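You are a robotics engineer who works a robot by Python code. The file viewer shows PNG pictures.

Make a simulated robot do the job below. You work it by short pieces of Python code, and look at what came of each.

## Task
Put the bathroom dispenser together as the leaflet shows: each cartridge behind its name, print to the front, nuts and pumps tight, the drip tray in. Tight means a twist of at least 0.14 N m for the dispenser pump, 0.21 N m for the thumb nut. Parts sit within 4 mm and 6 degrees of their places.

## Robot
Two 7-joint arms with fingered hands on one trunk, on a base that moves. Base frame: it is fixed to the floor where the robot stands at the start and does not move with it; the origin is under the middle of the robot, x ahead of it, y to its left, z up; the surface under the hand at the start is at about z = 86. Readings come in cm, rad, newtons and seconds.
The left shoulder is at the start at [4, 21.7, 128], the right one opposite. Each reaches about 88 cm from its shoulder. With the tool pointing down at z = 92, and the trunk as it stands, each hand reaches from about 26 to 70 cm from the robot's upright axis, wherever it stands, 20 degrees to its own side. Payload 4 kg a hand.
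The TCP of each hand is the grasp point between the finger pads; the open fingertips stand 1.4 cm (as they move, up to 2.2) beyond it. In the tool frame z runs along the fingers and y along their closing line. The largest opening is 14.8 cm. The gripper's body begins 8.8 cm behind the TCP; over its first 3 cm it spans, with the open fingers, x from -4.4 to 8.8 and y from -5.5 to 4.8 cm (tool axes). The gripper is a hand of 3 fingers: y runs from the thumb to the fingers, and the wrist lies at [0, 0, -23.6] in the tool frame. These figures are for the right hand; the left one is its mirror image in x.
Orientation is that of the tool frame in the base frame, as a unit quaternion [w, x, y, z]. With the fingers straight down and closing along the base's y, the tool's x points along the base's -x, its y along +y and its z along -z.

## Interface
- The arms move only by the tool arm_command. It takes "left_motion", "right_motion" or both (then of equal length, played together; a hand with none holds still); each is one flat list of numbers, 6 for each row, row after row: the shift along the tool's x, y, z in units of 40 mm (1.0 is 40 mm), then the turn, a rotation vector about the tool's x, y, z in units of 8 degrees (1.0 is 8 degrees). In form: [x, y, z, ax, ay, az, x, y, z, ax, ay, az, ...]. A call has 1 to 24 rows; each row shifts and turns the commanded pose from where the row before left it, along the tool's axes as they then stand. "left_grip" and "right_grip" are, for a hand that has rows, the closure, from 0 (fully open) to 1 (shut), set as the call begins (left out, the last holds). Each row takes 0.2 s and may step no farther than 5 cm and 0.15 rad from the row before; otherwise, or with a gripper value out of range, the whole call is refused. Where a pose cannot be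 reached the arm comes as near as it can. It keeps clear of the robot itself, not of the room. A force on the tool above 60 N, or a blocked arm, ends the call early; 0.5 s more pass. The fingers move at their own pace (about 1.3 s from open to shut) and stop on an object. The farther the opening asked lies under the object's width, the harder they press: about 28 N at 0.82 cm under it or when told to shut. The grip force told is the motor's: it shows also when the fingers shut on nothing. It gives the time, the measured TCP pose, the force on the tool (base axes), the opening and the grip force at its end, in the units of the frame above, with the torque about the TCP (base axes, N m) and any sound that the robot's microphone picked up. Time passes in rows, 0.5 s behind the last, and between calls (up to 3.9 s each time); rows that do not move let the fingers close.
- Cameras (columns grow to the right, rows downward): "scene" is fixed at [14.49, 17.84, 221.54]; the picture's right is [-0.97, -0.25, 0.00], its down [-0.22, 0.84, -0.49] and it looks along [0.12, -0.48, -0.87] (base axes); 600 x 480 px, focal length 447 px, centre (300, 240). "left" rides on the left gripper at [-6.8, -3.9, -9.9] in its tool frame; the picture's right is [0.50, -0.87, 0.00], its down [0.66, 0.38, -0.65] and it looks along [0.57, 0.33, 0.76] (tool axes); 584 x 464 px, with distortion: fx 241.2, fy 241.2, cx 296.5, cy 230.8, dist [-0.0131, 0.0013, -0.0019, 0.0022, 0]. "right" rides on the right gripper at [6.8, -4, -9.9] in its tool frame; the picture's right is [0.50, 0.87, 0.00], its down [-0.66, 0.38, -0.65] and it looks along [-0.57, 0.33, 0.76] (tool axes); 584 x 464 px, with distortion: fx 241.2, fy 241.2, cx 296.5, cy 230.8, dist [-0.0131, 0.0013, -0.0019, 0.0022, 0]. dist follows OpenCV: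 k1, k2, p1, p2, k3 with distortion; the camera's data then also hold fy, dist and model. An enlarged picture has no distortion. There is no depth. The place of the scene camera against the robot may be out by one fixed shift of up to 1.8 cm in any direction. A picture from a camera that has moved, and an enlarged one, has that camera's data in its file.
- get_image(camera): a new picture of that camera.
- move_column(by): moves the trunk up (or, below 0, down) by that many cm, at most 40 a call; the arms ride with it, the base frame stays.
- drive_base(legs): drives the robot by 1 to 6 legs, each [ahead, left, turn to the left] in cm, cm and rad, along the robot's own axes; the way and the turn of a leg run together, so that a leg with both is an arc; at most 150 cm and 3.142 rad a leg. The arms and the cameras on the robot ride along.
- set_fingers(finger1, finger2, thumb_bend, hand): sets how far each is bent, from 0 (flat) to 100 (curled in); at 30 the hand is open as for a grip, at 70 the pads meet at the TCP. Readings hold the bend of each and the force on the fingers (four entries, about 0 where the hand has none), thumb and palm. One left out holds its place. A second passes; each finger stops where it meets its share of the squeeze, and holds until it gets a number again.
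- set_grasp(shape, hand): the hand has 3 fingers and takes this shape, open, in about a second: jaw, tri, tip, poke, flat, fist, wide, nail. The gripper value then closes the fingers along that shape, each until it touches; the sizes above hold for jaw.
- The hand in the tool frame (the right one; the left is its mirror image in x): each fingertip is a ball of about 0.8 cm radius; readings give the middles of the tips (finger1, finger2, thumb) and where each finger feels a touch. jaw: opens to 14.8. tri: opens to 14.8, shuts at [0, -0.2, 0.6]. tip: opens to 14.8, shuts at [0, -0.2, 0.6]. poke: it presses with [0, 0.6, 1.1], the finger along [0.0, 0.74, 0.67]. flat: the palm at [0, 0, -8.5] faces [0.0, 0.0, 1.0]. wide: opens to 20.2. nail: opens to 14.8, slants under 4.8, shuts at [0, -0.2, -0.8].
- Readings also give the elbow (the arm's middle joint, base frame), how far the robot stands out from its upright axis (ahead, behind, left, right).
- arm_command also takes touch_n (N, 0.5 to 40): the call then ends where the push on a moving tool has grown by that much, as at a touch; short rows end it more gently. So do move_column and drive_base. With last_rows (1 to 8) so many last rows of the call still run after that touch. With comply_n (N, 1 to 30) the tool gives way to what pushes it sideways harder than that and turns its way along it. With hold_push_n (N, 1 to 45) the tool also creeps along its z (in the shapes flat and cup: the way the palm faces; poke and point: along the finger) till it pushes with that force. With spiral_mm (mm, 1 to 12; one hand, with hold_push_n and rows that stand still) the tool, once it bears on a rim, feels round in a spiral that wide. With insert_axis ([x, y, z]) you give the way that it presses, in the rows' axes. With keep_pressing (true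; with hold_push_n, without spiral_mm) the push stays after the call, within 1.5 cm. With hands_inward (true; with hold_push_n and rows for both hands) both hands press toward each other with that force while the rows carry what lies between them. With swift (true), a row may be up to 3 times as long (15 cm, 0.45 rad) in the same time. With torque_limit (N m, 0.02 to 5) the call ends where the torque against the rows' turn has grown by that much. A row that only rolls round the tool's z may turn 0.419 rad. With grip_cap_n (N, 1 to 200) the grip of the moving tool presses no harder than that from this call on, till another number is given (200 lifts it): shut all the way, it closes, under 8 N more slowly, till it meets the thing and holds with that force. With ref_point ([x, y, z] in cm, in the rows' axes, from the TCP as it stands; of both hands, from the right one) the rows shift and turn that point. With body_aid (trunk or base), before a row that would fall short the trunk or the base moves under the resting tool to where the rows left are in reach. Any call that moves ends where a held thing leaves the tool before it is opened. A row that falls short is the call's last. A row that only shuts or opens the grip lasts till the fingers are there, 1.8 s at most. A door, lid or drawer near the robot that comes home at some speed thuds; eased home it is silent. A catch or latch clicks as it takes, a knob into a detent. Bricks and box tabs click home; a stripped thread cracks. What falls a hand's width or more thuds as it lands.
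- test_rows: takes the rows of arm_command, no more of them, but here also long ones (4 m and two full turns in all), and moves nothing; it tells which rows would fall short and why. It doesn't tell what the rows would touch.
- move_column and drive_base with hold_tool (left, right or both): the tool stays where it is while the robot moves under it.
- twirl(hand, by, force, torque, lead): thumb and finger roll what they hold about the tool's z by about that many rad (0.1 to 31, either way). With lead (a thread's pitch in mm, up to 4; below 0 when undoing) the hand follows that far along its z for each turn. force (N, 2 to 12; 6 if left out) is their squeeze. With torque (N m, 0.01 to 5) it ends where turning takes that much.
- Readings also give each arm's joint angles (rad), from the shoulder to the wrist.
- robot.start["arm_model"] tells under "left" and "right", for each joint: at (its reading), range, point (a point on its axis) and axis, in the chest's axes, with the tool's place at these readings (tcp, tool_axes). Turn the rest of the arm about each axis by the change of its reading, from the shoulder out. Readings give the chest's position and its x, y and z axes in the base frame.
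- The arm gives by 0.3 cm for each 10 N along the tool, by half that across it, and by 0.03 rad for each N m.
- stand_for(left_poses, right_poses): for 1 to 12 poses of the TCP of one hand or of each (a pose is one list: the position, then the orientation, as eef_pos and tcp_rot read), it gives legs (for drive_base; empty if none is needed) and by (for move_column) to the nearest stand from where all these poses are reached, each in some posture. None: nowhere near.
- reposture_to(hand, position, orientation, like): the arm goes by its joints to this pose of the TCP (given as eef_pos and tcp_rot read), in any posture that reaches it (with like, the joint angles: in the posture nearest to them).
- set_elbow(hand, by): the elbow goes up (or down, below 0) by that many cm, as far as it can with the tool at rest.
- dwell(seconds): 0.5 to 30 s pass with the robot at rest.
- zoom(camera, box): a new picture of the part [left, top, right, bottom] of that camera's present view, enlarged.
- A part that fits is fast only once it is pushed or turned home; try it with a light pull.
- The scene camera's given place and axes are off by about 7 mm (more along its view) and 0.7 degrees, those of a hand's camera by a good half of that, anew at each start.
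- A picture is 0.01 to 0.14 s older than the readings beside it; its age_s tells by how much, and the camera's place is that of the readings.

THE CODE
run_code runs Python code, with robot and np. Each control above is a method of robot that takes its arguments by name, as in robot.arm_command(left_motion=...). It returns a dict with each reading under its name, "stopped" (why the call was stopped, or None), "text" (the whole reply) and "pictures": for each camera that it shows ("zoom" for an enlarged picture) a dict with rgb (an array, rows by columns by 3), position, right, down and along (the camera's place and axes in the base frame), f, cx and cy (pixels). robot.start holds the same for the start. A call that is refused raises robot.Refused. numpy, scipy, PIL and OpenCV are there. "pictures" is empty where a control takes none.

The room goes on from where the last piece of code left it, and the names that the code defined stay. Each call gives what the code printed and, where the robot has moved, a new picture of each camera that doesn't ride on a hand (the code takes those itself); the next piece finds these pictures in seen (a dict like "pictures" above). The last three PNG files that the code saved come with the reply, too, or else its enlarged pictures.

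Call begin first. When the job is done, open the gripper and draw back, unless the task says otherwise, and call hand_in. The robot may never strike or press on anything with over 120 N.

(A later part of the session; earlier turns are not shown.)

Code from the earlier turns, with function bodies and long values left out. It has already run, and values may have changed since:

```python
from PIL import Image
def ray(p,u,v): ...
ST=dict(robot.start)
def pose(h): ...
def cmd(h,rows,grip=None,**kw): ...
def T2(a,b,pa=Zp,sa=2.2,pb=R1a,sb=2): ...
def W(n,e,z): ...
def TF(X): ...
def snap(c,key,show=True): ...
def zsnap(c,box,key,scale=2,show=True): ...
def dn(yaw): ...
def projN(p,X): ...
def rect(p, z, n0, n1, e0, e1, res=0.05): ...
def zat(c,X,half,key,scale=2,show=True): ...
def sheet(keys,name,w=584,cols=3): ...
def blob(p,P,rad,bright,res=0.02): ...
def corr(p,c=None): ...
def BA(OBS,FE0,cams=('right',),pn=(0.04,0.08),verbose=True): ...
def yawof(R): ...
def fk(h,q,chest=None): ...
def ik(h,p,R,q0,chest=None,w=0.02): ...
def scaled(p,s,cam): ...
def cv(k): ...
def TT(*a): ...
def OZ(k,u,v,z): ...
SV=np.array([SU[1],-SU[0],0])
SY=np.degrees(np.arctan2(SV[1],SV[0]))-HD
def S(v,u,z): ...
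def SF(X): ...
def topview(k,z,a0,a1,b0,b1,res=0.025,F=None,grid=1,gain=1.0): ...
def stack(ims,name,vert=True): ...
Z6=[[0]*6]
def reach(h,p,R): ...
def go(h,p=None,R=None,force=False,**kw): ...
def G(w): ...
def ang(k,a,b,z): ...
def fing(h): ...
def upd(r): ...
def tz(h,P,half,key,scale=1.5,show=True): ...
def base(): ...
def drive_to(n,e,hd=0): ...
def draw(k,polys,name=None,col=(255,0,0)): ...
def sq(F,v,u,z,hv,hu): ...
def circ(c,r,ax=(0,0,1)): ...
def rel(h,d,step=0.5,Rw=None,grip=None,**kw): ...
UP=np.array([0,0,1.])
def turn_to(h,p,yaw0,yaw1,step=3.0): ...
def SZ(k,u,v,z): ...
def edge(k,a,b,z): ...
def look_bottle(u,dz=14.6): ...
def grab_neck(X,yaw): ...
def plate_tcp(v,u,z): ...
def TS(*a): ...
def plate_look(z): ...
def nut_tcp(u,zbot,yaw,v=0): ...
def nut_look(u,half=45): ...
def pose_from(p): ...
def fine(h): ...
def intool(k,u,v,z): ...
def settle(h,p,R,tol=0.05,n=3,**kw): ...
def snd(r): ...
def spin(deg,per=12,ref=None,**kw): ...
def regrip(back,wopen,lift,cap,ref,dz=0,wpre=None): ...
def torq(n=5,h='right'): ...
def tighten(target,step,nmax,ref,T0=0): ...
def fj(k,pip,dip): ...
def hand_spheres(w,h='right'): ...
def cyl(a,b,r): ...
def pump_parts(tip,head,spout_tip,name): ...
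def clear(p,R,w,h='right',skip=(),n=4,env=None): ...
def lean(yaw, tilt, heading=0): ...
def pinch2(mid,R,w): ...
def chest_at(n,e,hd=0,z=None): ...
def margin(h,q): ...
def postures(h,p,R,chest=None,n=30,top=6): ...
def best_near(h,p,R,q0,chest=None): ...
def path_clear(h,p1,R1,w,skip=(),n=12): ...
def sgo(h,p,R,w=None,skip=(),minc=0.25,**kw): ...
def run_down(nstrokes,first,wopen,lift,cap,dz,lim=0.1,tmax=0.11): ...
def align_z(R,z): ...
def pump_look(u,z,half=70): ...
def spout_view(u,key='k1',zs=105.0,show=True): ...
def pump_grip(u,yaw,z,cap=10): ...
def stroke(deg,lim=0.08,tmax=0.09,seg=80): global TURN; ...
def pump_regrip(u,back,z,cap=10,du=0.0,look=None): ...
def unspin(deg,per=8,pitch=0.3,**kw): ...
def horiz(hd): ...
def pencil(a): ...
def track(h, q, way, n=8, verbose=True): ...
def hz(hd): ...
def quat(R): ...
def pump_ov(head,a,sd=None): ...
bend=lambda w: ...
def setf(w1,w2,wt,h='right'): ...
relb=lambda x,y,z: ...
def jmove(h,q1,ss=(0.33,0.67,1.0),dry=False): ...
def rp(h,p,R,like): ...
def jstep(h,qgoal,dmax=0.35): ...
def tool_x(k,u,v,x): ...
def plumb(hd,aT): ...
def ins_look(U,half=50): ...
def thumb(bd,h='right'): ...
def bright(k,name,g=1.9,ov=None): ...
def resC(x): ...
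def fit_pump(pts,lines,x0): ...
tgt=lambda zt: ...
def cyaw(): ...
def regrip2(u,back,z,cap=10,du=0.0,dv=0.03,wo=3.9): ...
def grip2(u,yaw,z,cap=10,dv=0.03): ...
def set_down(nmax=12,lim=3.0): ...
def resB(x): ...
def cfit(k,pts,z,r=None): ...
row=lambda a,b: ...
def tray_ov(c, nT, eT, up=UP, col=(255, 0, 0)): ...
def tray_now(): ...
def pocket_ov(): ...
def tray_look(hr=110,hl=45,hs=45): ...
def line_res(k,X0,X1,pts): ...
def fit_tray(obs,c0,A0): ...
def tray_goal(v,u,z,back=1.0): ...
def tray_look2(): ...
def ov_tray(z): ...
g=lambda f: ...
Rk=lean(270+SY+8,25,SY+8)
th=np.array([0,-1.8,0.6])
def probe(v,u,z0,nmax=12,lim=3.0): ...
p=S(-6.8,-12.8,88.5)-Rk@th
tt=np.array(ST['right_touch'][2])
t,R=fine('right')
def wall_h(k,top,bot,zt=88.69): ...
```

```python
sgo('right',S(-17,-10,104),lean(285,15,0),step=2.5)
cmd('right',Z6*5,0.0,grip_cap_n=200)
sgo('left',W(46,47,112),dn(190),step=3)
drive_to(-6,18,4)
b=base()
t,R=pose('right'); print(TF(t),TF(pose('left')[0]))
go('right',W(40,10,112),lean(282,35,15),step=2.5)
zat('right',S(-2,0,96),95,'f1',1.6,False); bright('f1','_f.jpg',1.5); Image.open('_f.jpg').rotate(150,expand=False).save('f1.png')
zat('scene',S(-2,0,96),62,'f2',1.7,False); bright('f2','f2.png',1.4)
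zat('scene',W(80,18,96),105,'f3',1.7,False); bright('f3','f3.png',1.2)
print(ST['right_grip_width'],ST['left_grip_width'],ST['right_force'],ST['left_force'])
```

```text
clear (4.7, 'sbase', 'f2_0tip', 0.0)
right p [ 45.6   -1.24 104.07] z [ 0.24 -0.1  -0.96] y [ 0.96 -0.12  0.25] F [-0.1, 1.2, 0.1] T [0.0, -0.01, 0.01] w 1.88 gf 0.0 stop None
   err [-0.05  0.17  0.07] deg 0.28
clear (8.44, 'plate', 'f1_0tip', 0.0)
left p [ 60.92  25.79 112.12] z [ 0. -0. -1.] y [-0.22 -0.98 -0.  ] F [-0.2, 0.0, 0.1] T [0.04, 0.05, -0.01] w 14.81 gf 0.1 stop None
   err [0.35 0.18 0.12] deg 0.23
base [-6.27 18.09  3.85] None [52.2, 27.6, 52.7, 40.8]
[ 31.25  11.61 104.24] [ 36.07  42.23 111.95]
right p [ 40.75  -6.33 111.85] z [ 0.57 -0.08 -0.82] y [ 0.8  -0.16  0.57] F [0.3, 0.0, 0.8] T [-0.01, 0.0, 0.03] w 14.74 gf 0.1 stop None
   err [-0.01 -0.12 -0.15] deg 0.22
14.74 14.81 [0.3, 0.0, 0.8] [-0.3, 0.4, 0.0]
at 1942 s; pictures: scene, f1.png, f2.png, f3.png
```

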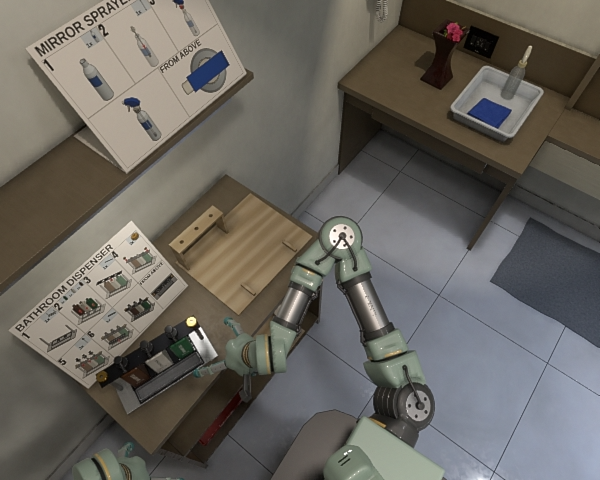

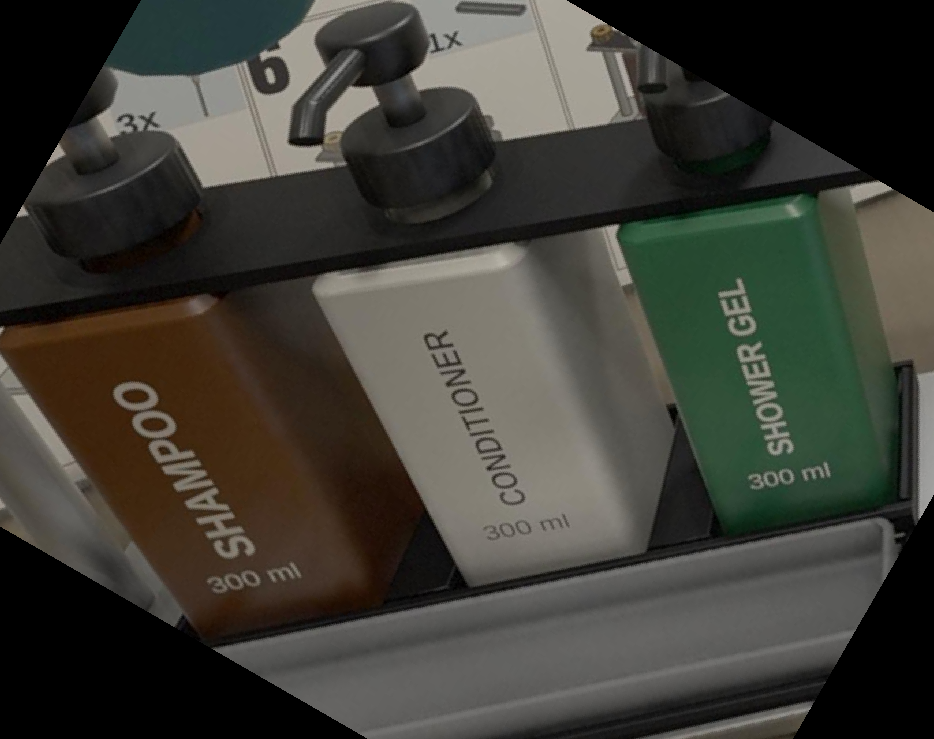

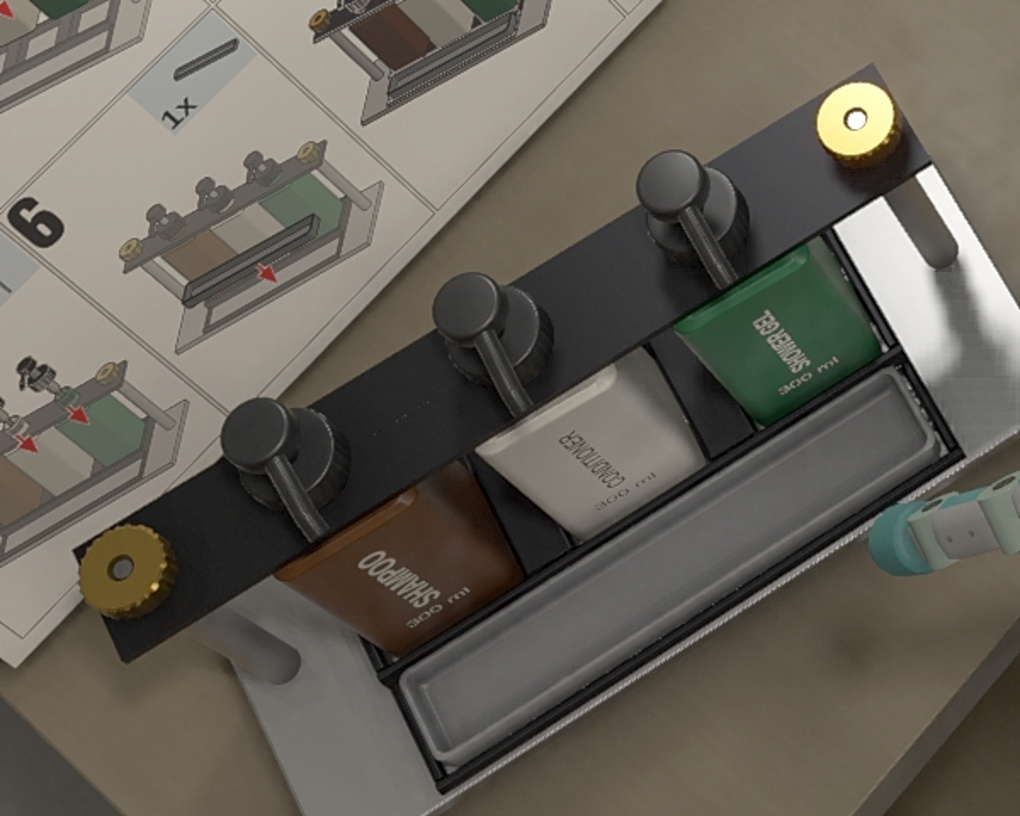

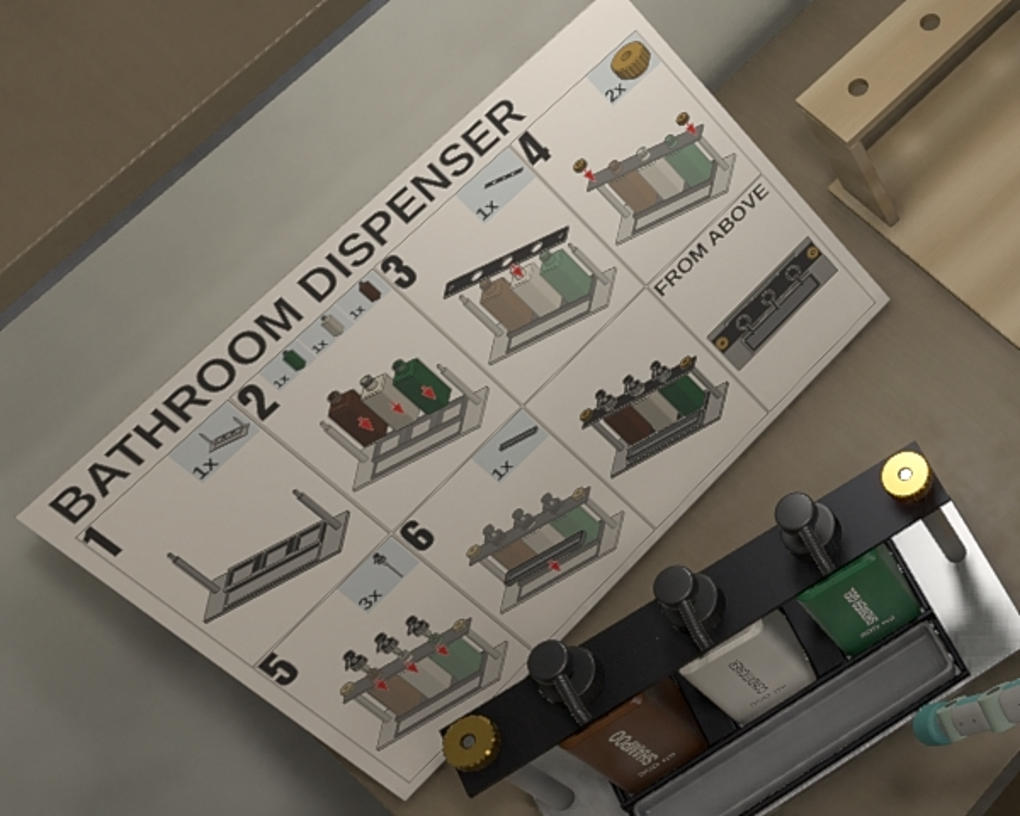

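```python
go('right',W(36,-3,113),dn(282),step=2.5)
r=upd(robot.dwell(seconds=2)); print(snd(r),TF(pose('right')[0]),TF(pose('left')[0]))
zat('scene',S(-2,0,96),70,'f2',1.6,False); bright('f2','f2.png',1.4)
```

```text
right p [ 31.93 -16.41 112.9 ] z [ 0.  0. -1.] y [ 0.98 -0.18  0.  ] F [0.2, 0.5, 0.2] T [0.02, -0.02, 0.02] w 14.74 gf 0.0 stop None
   err [-0.12  0.25 -0.1 ] deg 0.19
[] [ 35.79  -2.82 112.9 ] [ 35.92  42.11 112.13]
at 1946 s; pictures: scene, f2.png
```

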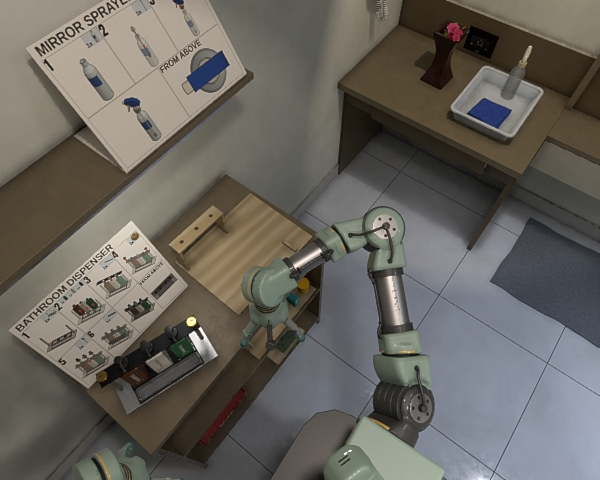

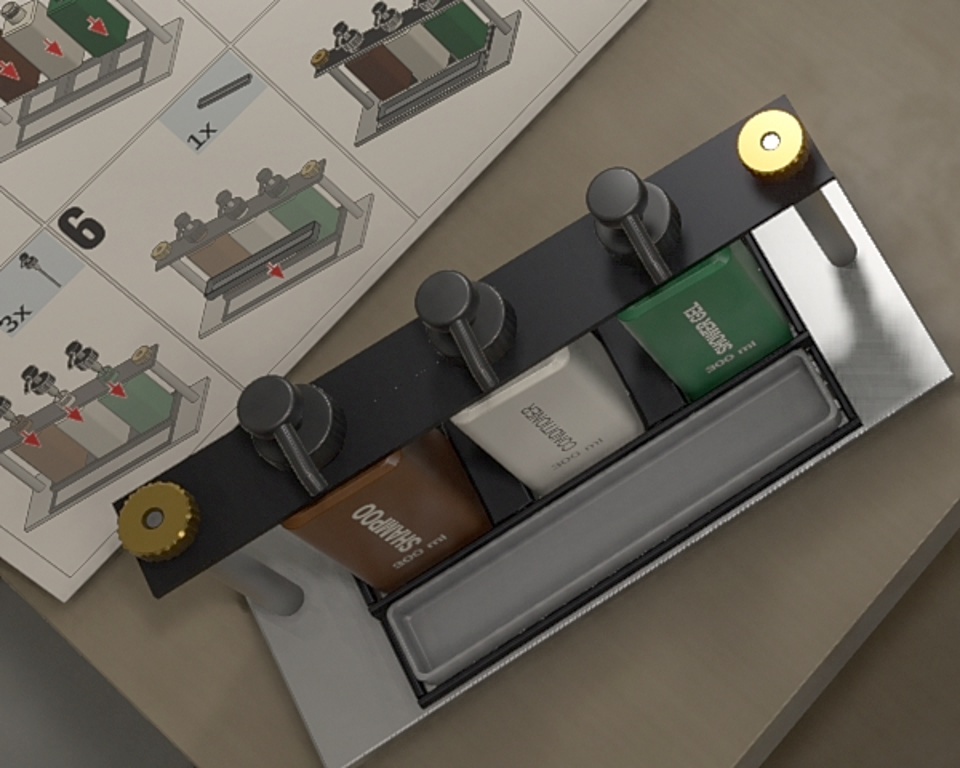

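Request:
hand_in()

```text
Handed in.
```

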